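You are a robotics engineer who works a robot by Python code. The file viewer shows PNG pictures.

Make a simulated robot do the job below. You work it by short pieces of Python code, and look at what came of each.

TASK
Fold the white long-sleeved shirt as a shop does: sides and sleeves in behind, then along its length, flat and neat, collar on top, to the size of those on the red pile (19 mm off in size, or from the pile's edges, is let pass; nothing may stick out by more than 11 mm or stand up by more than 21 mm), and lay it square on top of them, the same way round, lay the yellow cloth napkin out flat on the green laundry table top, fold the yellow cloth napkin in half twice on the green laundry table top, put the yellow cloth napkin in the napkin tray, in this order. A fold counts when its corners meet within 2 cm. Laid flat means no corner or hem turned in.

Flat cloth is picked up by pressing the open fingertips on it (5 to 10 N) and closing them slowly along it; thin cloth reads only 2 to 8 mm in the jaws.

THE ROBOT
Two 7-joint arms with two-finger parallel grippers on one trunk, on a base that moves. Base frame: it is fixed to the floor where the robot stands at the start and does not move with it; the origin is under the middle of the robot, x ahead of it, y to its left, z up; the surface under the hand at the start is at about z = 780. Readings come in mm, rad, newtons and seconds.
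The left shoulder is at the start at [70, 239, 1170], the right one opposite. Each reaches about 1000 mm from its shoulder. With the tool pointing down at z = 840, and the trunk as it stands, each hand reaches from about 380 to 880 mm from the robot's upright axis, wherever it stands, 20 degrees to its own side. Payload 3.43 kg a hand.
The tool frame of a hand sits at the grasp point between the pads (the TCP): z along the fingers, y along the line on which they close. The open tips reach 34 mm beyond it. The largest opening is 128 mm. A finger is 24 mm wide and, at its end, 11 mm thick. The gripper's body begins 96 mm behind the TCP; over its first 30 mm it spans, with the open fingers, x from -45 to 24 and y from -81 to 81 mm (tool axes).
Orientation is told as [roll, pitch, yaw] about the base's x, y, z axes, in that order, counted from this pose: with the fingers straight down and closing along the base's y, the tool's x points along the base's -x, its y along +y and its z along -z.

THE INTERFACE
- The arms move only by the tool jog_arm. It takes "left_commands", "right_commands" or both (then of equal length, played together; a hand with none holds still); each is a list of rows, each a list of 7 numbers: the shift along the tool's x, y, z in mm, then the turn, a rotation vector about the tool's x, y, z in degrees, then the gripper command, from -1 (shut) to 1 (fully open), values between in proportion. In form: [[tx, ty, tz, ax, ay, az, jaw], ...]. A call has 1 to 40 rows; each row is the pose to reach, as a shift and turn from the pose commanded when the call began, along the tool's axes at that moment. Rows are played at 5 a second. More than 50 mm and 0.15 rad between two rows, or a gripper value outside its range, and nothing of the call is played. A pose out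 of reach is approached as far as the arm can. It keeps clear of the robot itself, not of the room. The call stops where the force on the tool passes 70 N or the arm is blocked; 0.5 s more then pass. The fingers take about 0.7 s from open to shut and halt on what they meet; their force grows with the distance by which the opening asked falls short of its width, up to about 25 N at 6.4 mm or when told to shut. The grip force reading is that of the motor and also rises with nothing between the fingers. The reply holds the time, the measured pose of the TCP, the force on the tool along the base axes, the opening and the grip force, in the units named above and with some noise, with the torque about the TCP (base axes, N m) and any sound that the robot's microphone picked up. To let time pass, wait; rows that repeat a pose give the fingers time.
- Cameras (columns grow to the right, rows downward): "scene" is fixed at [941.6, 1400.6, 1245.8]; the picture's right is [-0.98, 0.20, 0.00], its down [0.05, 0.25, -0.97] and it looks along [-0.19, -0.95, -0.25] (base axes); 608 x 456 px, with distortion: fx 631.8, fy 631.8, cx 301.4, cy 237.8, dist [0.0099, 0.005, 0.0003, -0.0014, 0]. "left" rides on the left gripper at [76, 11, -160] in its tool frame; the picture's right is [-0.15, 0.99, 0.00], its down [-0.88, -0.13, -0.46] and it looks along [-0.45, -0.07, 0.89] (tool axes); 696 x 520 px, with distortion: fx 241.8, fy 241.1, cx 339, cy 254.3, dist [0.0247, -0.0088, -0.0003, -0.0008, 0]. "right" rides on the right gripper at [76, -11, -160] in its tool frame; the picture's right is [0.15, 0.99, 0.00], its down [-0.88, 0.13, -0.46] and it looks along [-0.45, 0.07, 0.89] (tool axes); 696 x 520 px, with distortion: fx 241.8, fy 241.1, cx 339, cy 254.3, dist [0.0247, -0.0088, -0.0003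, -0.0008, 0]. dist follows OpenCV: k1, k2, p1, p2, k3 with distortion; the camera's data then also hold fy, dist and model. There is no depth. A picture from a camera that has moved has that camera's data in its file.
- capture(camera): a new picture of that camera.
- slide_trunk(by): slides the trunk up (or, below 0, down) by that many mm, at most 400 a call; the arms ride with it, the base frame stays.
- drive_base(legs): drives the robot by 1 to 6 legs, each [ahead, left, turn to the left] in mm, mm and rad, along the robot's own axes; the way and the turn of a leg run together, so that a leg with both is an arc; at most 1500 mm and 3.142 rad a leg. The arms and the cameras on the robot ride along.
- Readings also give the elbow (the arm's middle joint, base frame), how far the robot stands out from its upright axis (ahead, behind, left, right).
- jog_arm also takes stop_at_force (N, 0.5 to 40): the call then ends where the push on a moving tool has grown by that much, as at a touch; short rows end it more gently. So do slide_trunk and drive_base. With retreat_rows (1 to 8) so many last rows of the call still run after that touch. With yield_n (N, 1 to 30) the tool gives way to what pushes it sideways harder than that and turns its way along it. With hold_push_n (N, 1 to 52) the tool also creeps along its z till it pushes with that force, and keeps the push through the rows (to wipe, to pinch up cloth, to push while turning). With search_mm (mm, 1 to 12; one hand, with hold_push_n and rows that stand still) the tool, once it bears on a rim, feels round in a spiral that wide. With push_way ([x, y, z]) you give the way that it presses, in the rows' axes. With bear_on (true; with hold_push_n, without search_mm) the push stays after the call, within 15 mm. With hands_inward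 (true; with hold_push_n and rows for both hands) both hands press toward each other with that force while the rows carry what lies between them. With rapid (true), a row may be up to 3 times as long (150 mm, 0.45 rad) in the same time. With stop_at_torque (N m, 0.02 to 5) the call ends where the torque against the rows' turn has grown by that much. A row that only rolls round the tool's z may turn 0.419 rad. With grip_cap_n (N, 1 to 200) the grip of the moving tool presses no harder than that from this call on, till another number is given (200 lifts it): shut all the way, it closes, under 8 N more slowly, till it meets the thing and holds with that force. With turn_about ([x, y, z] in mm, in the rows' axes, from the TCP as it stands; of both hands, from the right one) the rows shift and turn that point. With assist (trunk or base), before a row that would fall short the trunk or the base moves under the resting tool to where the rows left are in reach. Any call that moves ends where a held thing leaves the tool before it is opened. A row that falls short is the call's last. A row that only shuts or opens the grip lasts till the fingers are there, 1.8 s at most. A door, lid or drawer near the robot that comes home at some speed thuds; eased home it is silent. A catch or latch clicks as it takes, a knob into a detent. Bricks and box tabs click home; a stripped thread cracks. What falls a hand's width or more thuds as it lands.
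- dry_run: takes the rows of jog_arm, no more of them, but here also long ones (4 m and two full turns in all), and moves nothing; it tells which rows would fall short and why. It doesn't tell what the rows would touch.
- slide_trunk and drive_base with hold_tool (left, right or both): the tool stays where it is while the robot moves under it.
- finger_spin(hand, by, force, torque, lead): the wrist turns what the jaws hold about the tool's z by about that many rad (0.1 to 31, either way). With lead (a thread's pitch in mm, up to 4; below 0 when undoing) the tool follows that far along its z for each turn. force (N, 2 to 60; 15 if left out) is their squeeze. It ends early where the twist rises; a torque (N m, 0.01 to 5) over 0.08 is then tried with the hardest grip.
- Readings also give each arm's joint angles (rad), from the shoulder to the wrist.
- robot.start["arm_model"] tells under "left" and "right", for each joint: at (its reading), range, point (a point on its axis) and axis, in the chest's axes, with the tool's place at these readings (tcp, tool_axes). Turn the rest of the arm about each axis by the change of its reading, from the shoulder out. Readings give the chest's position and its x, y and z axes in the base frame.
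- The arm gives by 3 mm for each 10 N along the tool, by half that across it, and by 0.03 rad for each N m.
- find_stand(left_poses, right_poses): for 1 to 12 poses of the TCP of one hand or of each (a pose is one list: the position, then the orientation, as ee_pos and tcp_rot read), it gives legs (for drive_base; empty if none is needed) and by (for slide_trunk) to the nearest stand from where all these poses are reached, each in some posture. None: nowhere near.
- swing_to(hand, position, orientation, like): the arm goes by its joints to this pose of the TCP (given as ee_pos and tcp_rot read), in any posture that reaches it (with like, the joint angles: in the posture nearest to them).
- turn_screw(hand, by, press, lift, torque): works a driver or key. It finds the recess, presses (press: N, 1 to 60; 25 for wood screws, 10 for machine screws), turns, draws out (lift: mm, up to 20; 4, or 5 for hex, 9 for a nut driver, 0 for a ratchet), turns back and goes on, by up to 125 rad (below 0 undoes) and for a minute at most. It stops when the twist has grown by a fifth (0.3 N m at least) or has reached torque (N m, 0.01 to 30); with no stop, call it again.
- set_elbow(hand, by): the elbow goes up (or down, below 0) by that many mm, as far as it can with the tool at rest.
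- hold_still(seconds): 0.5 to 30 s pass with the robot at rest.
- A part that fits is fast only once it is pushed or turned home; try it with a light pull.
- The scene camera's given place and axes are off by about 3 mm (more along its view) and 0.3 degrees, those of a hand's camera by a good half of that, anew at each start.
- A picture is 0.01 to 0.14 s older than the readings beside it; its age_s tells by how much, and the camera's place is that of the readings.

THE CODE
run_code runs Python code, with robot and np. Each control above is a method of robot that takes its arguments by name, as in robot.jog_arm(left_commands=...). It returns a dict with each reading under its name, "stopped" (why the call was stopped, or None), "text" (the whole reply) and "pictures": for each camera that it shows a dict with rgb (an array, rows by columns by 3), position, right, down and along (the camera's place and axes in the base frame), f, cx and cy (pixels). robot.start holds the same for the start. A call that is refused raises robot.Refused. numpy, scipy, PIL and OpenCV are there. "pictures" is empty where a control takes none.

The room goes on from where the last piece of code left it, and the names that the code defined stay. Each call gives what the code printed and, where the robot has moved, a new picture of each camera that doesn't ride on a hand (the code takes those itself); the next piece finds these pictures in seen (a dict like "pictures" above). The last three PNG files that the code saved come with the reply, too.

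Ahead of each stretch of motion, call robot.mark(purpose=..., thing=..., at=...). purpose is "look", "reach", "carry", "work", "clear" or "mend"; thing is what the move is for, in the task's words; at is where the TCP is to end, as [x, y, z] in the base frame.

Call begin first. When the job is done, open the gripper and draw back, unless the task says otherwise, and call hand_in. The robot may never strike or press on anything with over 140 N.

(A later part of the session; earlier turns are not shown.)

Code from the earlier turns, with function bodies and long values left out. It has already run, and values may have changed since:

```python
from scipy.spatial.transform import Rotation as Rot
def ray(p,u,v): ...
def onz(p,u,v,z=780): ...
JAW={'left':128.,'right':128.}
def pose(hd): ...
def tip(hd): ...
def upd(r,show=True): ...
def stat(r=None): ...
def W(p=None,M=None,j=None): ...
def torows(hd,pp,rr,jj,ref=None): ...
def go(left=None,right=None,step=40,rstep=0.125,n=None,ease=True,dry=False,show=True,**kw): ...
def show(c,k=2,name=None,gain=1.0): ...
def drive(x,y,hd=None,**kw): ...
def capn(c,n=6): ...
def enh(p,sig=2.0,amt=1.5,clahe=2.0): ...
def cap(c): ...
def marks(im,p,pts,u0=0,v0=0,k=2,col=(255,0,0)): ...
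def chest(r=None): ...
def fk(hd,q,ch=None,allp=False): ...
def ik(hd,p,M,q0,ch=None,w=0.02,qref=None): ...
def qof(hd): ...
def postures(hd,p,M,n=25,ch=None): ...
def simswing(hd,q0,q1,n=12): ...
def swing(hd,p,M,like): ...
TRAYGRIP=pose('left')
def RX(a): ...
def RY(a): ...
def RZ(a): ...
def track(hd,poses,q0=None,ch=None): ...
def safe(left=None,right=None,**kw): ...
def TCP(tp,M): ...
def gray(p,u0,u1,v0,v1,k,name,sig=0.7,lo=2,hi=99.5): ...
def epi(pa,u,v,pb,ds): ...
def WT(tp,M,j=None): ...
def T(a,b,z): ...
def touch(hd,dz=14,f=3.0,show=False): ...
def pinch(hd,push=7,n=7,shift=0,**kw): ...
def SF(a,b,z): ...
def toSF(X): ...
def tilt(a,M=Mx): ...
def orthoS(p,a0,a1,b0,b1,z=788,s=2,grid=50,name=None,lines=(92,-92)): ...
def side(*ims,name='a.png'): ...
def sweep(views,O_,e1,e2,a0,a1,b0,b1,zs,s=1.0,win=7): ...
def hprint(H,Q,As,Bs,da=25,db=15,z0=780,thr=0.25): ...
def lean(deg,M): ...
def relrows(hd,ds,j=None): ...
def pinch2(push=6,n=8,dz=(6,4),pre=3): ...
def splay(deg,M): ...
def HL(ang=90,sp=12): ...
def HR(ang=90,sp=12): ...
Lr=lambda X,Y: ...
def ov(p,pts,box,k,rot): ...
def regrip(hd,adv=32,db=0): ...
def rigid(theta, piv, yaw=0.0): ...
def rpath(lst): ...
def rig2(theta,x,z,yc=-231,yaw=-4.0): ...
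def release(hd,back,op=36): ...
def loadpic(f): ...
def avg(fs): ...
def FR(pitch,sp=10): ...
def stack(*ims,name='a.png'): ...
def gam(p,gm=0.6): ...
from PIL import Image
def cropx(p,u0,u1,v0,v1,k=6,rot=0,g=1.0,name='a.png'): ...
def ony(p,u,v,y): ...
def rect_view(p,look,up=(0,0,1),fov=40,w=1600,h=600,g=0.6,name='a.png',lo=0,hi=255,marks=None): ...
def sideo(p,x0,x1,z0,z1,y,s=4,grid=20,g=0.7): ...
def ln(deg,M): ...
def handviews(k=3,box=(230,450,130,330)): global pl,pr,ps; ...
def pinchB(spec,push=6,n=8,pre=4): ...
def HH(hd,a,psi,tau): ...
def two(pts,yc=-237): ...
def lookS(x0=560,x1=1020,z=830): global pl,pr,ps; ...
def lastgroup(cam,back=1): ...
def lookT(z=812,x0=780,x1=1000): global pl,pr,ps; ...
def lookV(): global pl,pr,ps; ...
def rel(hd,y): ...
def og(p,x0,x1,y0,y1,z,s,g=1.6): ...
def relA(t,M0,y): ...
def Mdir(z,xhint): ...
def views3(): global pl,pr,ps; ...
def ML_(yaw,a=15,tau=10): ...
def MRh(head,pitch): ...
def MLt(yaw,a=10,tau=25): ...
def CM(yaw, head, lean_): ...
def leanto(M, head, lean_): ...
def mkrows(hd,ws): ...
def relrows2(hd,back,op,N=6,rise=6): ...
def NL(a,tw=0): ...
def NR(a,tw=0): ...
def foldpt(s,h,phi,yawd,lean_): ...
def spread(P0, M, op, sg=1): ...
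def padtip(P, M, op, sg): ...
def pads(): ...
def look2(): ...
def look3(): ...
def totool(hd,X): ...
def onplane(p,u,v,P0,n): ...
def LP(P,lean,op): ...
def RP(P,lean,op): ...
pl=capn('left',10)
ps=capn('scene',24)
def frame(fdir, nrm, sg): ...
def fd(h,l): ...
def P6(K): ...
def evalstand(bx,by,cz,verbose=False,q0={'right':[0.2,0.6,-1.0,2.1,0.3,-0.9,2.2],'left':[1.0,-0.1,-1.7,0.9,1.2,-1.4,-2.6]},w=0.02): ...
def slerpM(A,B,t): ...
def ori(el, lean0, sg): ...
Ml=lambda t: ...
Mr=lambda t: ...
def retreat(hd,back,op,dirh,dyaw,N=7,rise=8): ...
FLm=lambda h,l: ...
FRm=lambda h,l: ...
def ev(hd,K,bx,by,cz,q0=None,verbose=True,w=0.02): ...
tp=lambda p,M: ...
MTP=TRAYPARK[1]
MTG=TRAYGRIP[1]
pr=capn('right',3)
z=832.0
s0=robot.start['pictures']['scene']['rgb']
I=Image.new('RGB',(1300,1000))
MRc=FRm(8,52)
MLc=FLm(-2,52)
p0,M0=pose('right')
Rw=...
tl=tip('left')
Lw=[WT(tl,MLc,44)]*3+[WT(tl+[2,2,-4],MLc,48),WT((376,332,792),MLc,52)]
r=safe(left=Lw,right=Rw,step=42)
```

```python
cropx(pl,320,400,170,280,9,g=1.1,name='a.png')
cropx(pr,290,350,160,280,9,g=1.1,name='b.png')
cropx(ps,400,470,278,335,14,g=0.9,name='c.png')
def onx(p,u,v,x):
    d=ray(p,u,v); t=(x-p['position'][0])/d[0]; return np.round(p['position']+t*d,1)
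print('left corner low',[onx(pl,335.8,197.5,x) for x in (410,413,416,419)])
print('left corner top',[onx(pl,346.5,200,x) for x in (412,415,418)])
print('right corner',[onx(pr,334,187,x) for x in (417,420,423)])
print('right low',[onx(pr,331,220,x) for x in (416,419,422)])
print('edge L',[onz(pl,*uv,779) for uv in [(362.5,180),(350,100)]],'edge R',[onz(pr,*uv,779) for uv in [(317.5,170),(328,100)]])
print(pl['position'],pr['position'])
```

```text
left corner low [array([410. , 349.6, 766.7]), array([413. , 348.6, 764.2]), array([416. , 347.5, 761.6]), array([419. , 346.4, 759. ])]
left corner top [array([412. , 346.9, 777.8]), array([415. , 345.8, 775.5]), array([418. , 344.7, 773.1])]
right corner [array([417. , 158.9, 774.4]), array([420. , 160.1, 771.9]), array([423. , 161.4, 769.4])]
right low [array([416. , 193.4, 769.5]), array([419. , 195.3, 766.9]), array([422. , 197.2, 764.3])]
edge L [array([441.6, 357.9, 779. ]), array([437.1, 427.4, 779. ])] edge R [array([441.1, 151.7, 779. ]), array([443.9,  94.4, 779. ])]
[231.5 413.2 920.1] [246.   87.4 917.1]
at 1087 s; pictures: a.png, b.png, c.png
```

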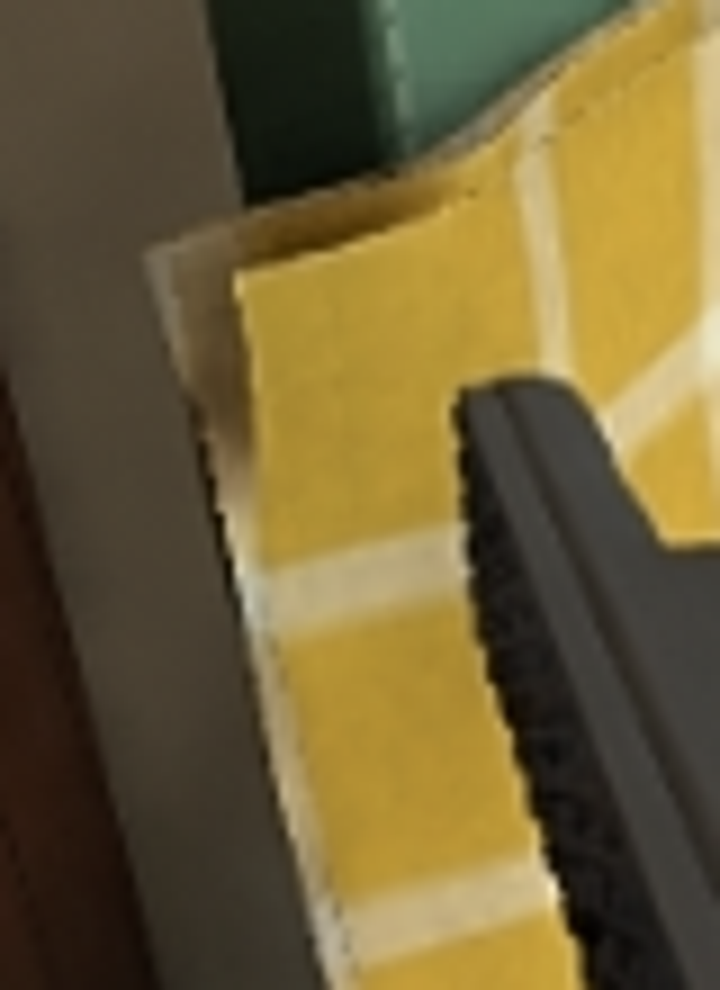

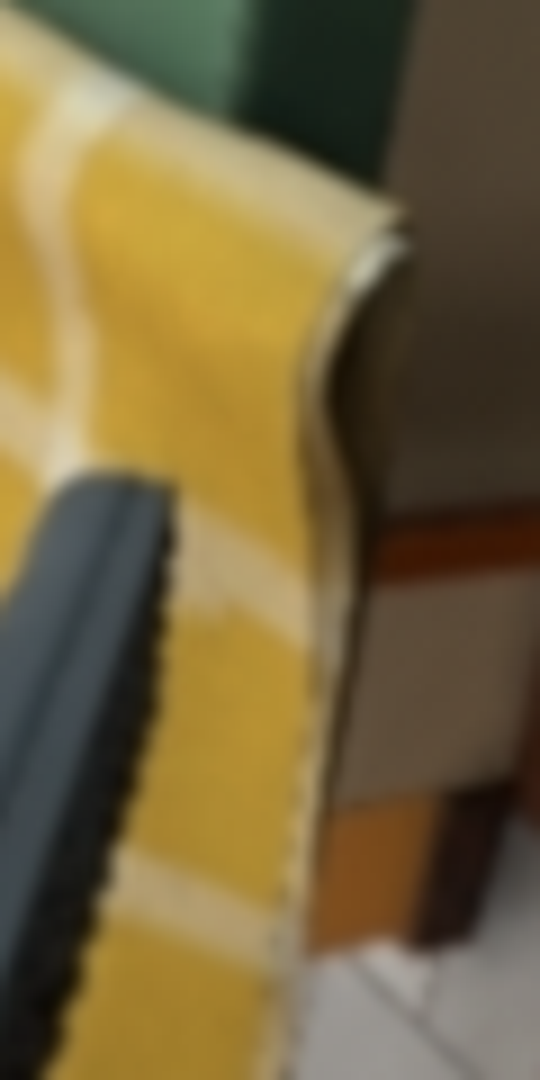

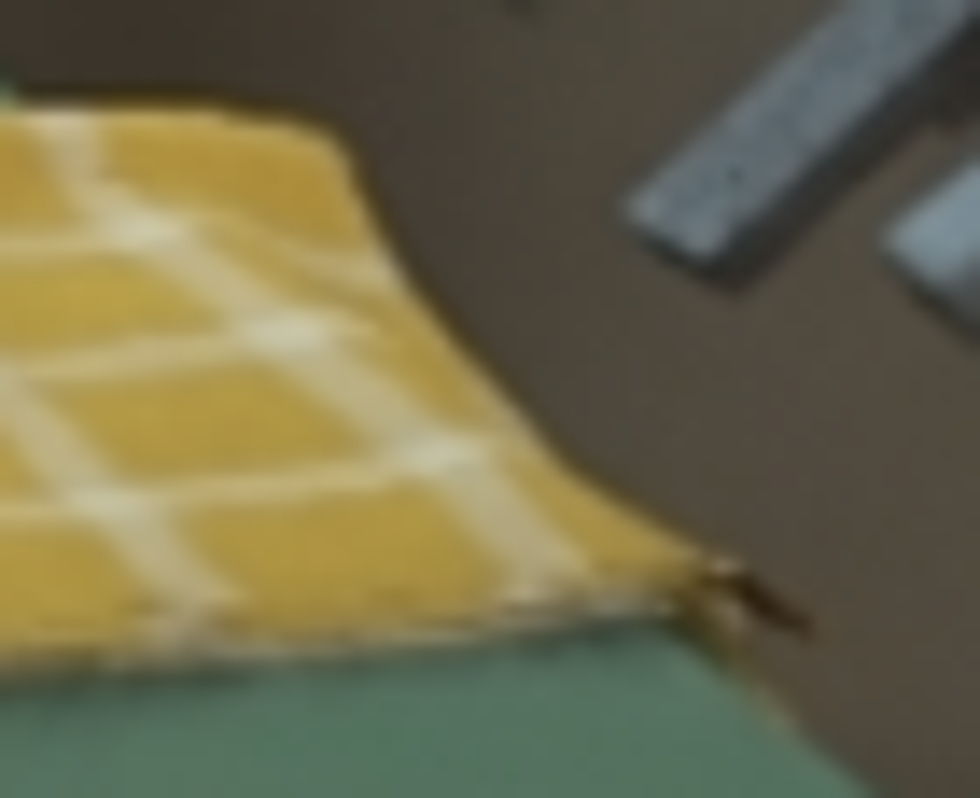

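```python
nL=MLc[:,1]*np.sign(MLc[2,1]); nR=MRc[:,1]*np.sign(MRc[2,1]); print(nL,nR)
LOWL=np.array([433.0,331,741]); LOWR=np.array([438.5,190,741])
robot.mark(purpose='reach',thing='yellow cloth napkin',at=TCP(LOWL+nL*38,MLc).round().tolist())
r=safe(left=[WT(LOWL+[-40,0,2]+nL*38,MLc,76),WT(LOWL+nL*38,MLc,76)],right=[WT(LOWR+[-40,-2,2]+nR*38,MRc,76),WT(LOWR+nR*38,MRc,76)],step=15)
print(tip('left')-nL*38,tip('right')-nR*38)
views3()
cropx(pl,260,420,150,300,7,g=0.9,name='a.png')
cropx(pr,260,420,150,300,7,g=0.9,name='b.png')
```

```text
[ 0.61528643 -0.02148628  0.78801075] [0.6096699  0.08568352 0.78801075]
dry 7 every row is in reach
t 1088.4 stopped: None base [61.4, 251.2, 0.01] chestz 1348.3
  left [428.6, 330.3, 792.1] [51.7, -0.2, -91.8] F [0.2, -1.2, 0.0] open 76.1 gf 0.1 elb [252.4, 672.8, 980.1]
  right [435.5, 191.7, 791.0] [-52.1, 0.0, 97.9] F [-0.2, 0.4, 0.7] open 76.3 gf 0.0 elb [290.6, -163.6, 995.0]
  > left joints allow a turn about the tool's z of: [3.84, -4.014]
  > right joints allow a turn about the tool's z of: [4.189, -3.84]
[431.91911562 330.21647847 741.05559136] [438.93254379 192.14402637 740.15559136]
at 1088 s; pictures: scene, a.png, b.png
```

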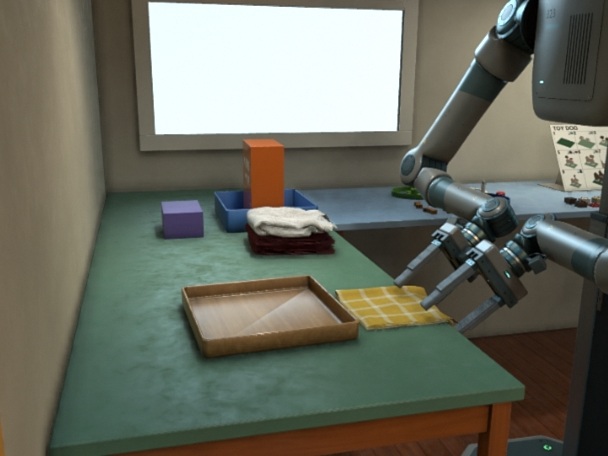

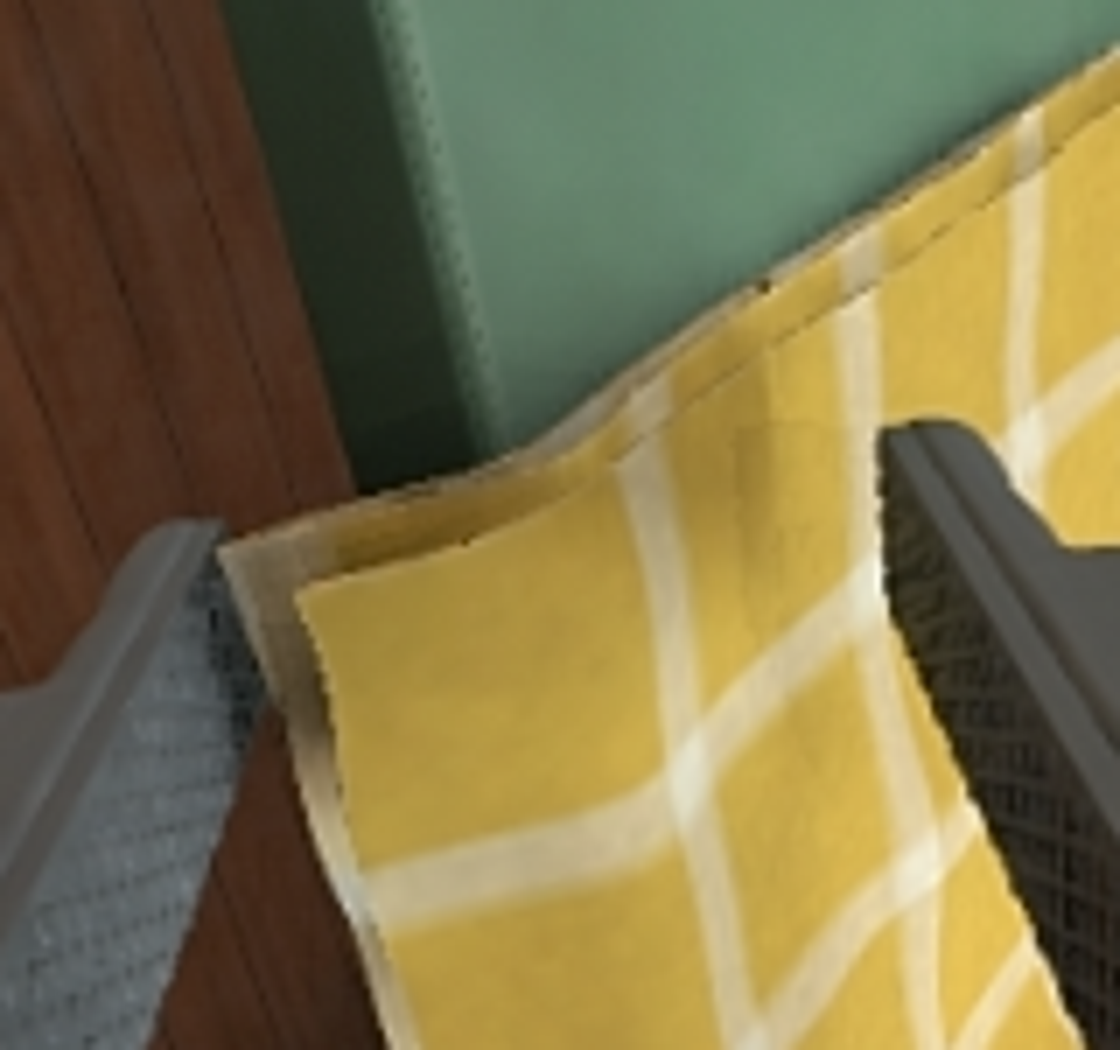

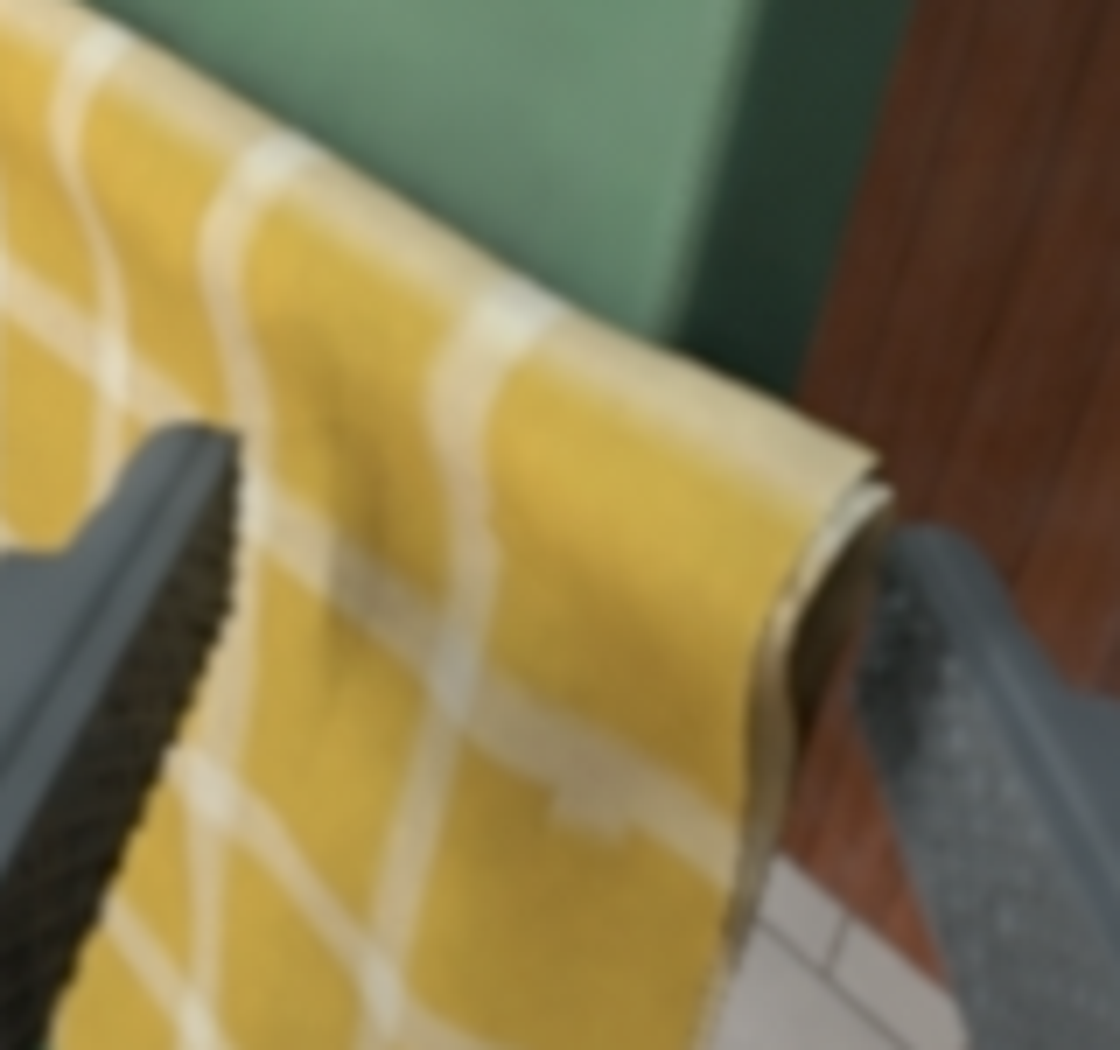

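```python
def scoop(hd,n,zs,os,o0,dx=0):
    return [list(map(float,pose(hd)[1].T@(np.array([dx*z/zs[-1],0,z])+n*(o-o0)/2)))+[0,0,0,oj/64-1] for z,o,oj in zip(zs,os,[o0]+list(os[:-1]))]
zs=[3,8,14,20,26,32,37,41,43,43]; os_=[72,66,58,51,43,36,30,25,22,22]
L=scoop('left',nL,zs,os_,76,1.5); R=scoop('right',nR,zs,os_,76,0.5)
robot.mark(purpose='reach',thing='yellow cloth napkin',at=TCP(LOWL+[0,0,43]+nL*11,MLc).round().tolist())
r=robot.jog_arm(left_commands=L,right_commands=R); upd(r); JAW['left']=JAW['right']=22
print(tip('left')-nL*11,tip('right')-nR*11)
views3()
cropx(pl,260,420,150,300,7,g=0.9,name='a.png')
cropx(pr,260,420,150,300,7,g=0.9,name='b.png')
```

```text
t 1090.8 stopped: None base [61.4, 251.2, 0.01] chestz 1347.9
  left [415.6, 331.5, 813.7] [51.8, -0.3, -92.0] F [0.4, 0.4, -0.8] open 22.2 gf 0.1 elb [253.8, 672.4, 977.5]
  right [421.0, 188.4, 814.4] [-51.9, -0.1, 98.0] F [0.5, 0.2, -0.9] open 22.1 gf 0.1 elb [290.1, -172.0, 991.4]
  > left joints allow a turn about the tool's z of: [3.84, -4.014]
  > right joints allow a turn about the tool's z of: [4.189, -3.84]
[435.53184926 330.73634903 784.03188171] [440.7936311  191.25748132 784.73188171]
at 1091 s; pictures: scene, a.png, b.png
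```

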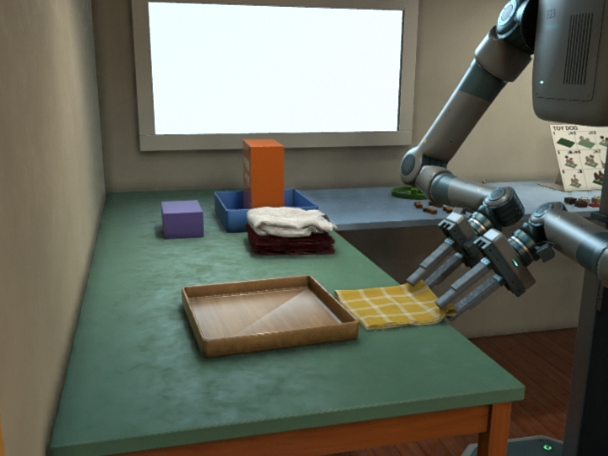

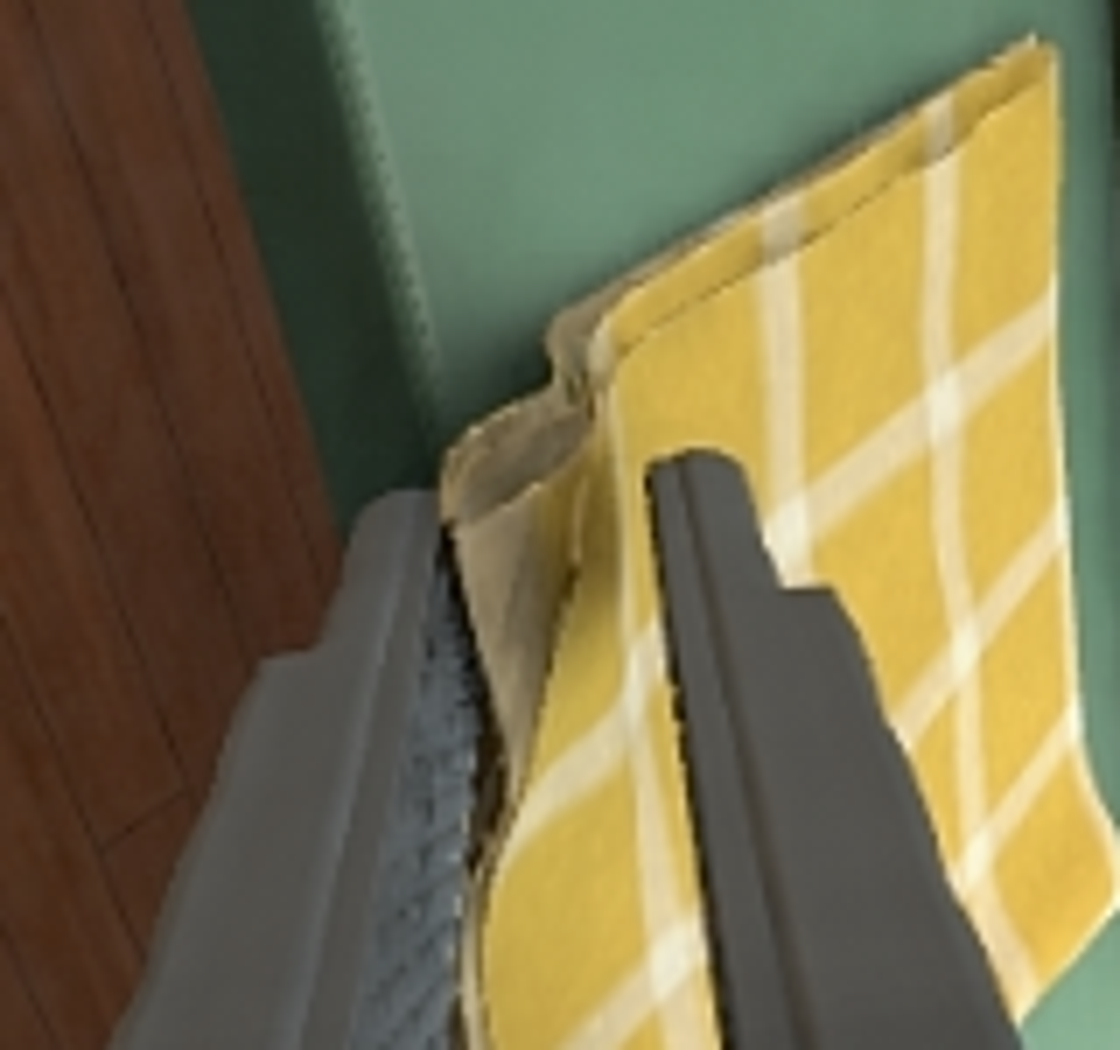

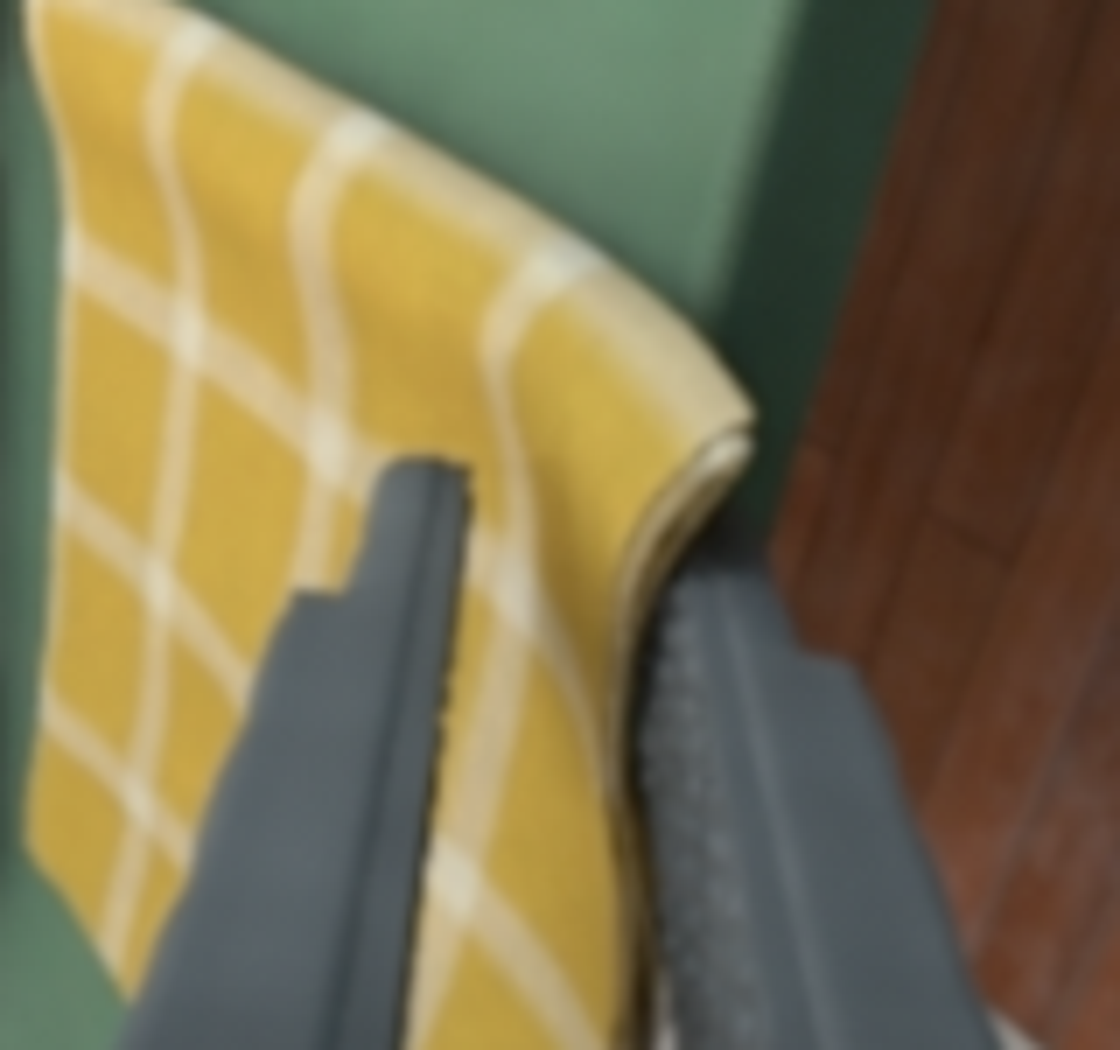

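```python
ps=capn('scene',16)
cropx(ps,395,470,275,335,16,g=0.8,name='a.png')
pl8=capn('left',12)
cropx(pl8,310,365,180,285,11,g=0.9,name='b.png')
```

```text
at 1091 s; pictures: a.png, b.png
```

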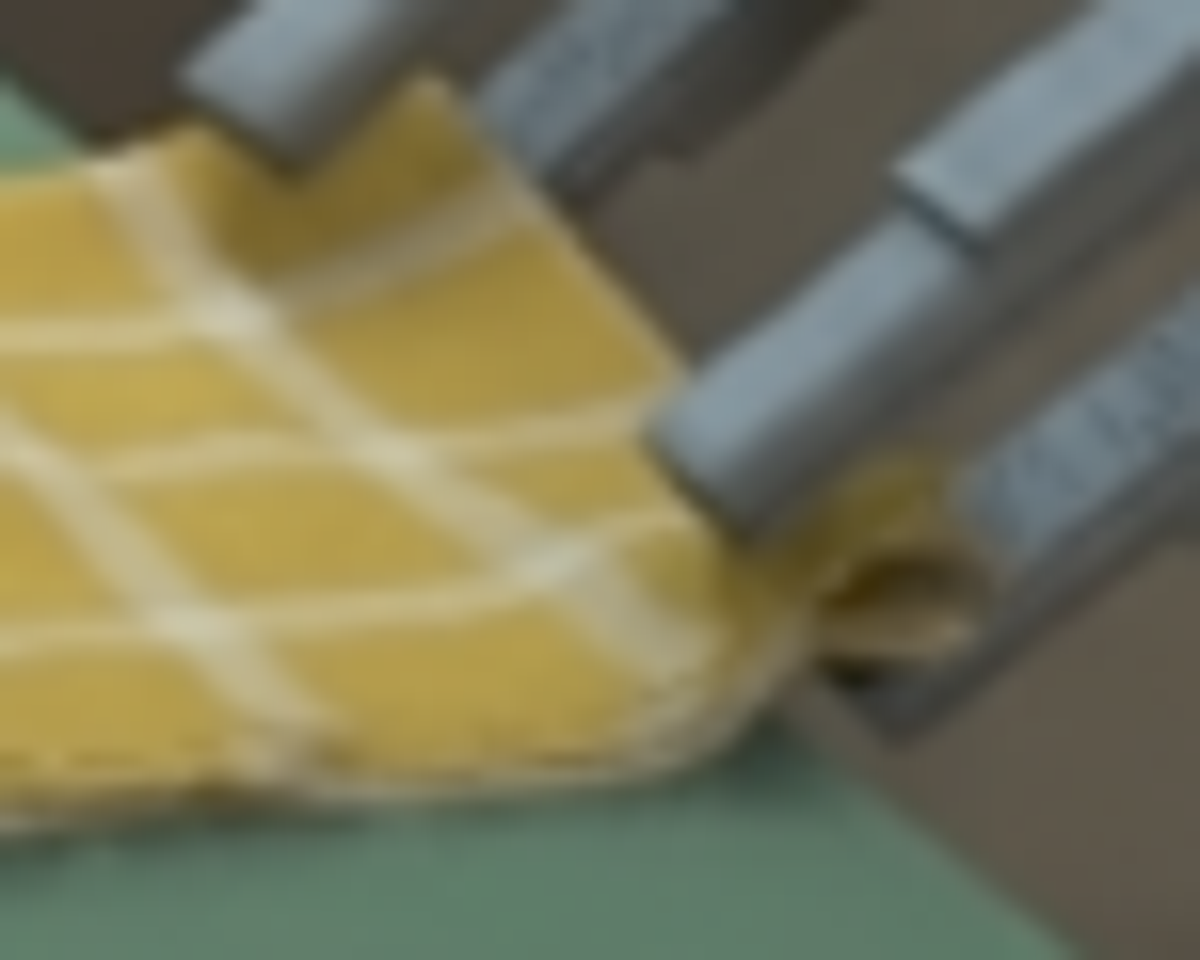

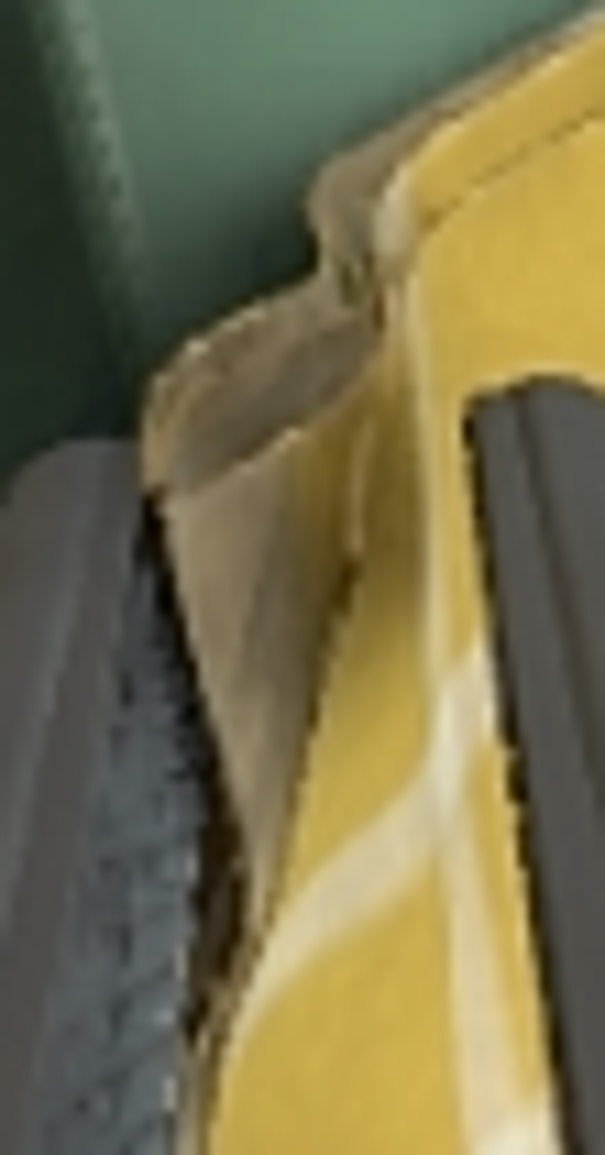

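```python
def closerows(hd,n,back):
    p,M=pose(hd); f=M[:,2]; rows=[]
    for b,o,oj in [(0.4,21,22),(0.8,18,19),(1,15,16),(1,12,13),(1,9,10),(1,6,7),(1,4,4),(1,4,0),(1,4,0)]:
        rows.append(list(map(float,M.T@(-f*back*b+n*(o-22)/2+np.array([0,0,1.0*b]))))+[0,0,0,oj/64-1])
    return rows
robot.mark(purpose='reach',thing='yellow cloth napkin',at=[408,331,810])
r=robot.jog_arm(left_commands=closerows('left',nL,3.5),right_commands=closerows('right',nR,1.5)); upd(r); JAW['left']=JAW['right']=0
print(tip('left'),tip('right'))
views3()
cropx(pl,260,420,150,300,7,g=0.9,name='a.png')
cropx(pr,260,420,150,300,7,g=0.9,name='b.png')
cropx(capn('scene',16),395,470,275,335,16,g=0.8,name='c.png')
```

```text
t 1097.9 stopped: None base [61.4, 251.2, 0.01] chestz 1347.9
  left [406.8, 331.6, 810.5] [51.7, -0.3, -92.0] F [0.5, 0.0, 0.7] open 4.0 gf 3.0 elb [246.0, 674.9, 977.7]
  right [413.9, 187.9, 808.8] [-52.4, -0.1, 98.1] F [0.0, -0.7, 2.5] open 3.5 gf 25.1 elb [284.1, -171.7, 990.3]
  > left joints allow a turn about the tool's z of: [3.84, -4.014]
  > right joints allow a turn about the tool's z of: [4.189, -3.84]
[433.5 330.6 789.4] [440.6 191.7 788. ]
at 1098 s; pictures: scene, a.png, b.png, c.png
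```

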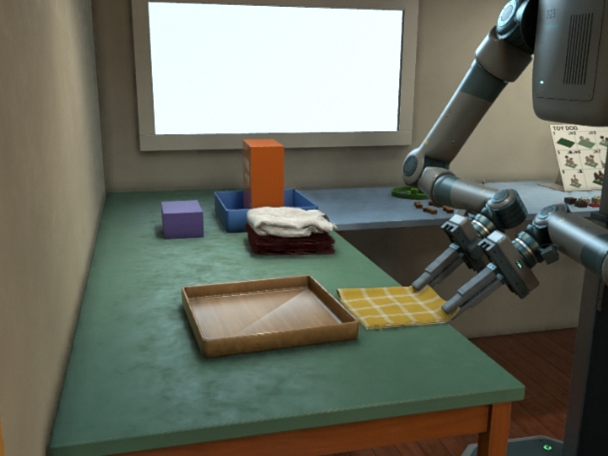

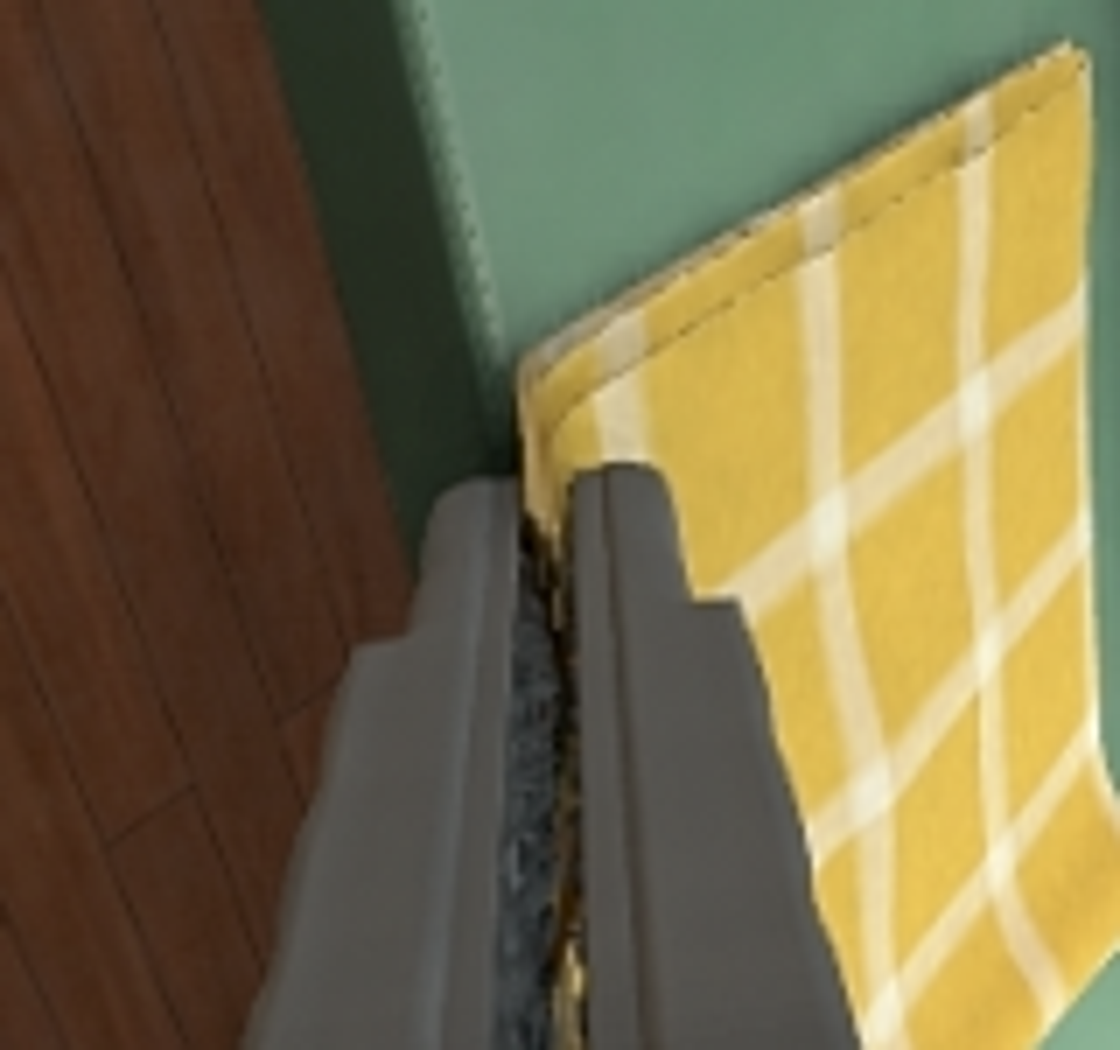

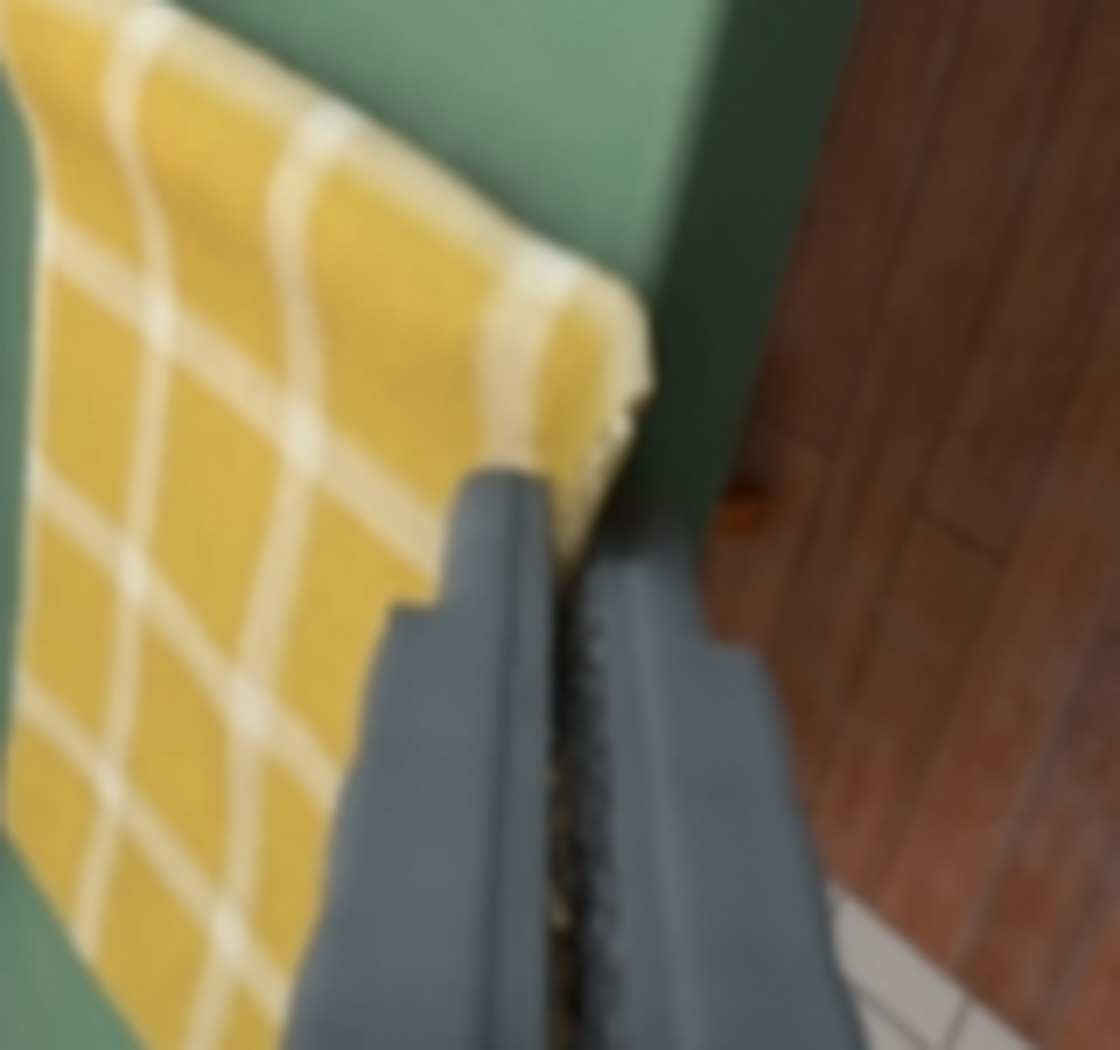

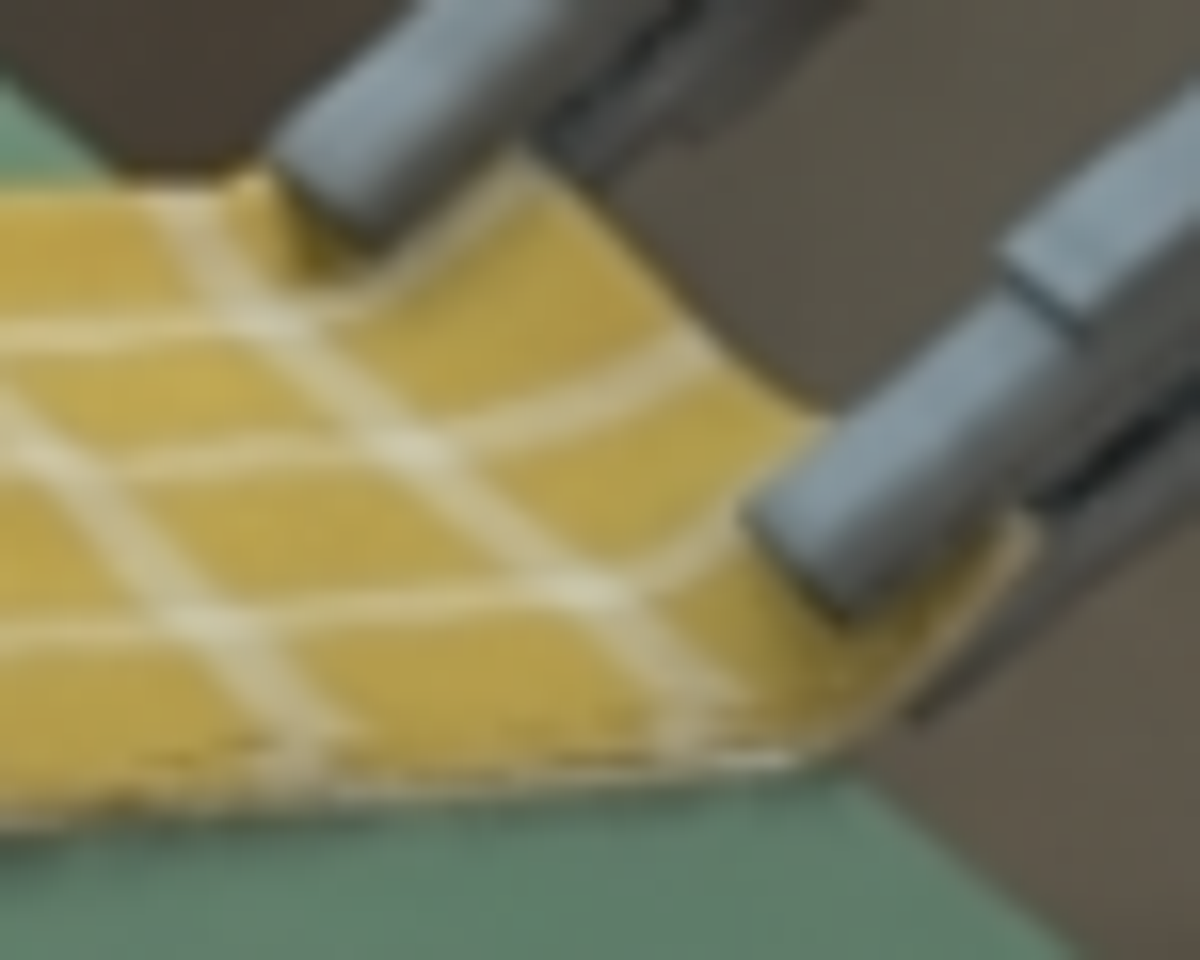

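```python
tl,tr=tip('left'),tip('right'); HALF=(tl-tr)/2; HALF[2]=0; MID0=(tl+tr)/2; print(MID0,HALF)
def hands(mid,lean,dyaw,sp=1.0):
    Rz=Rot.from_euler('z',dyaw,degrees=True).as_matrix(); h=Rz@HALF*sp
    ax=HALF/np.linalg.norm(HALF); Rp=Rot.from_rotvec(ax*np.radians(52-lean)).as_matrix()
    return WT(np.array(mid)+h,Rz@Rp@MLc,0),WT(np.array(mid)-h,Rz@Rp@MRc,0)
print(hands(MID0,40,0)[0][1][:,2])
def both(ws,**kw):
    H=[hands(*w) for w in ws]; return safe(left=[h[0] for h in H],right=[h[1] for h in H],**kw)
robot.mark(purpose='carry',thing='yellow cloth napkin',at=[690,335,830])
r=robot.jog_arm(left_commands=[[0,0,0,0,0,0,-1]],right_commands=[[0,0,0,0,0,0,-1]]); upd(r)
r=both([(MID0+[0,0,20],51,0),(MID0+[18,1,75],47,0)],step=16)
views3()
cropx(ps,320,480,230,345,8,g=0.8,name='a.png')
```

```text
[437.05 261.15 788.7 ] [-3.55 69.45  0.  ]
[ 0.64256045 -0.03491147 -0.76543926]
t 1098.2 stopped: None base [61.4, 251.2, 0.01] chestz 1347.9
  left [406.8, 331.6, 810.5] [51.7, -0.3, -92.0] F [-0.6, -0.7, 0.2] open 4.0 gf 2.9 elb [246.0, 674.9, 977.7]
  right [413.9, 187.9, 808.8] [-52.4, -0.1, 98.1] F [0.3, -0.9, 1.6] open 3.5 gf 25.0 elb [284.1, -171.7, 990.3]
  > left joints allow a turn about the tool's z of: [3.84, -4.014]
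  > right joints allow a turn about the tool's z of: [4.189, -3.84]
dry 7 every row is in reach
t 1100.4 stopped: None base [61.4, 251.2, 0.01] chestz 1348.5
  left [425.8, 329.6, 885.4] [47.0, 0.1, -92.0] F [-0.4, -0.1, 0.7] open 3.5 gf 24.8 elb [281.7, 666.1, 985.2]
  right [436.0, 187.8, 886.3] [-46.8, -0.5, 97.9] F [0.4, -0.5, -0.3] open 3.5 gf 25.3 elb [320.0, -168.0, 1008.2]
  > left joints allow a turn about the tool's z of: [4.014, -3.84]
  > right joints allow a turn about the tool's z of: [4.014, -3.84]
at 1100 s; pictures: scene, b.png, a.png
```

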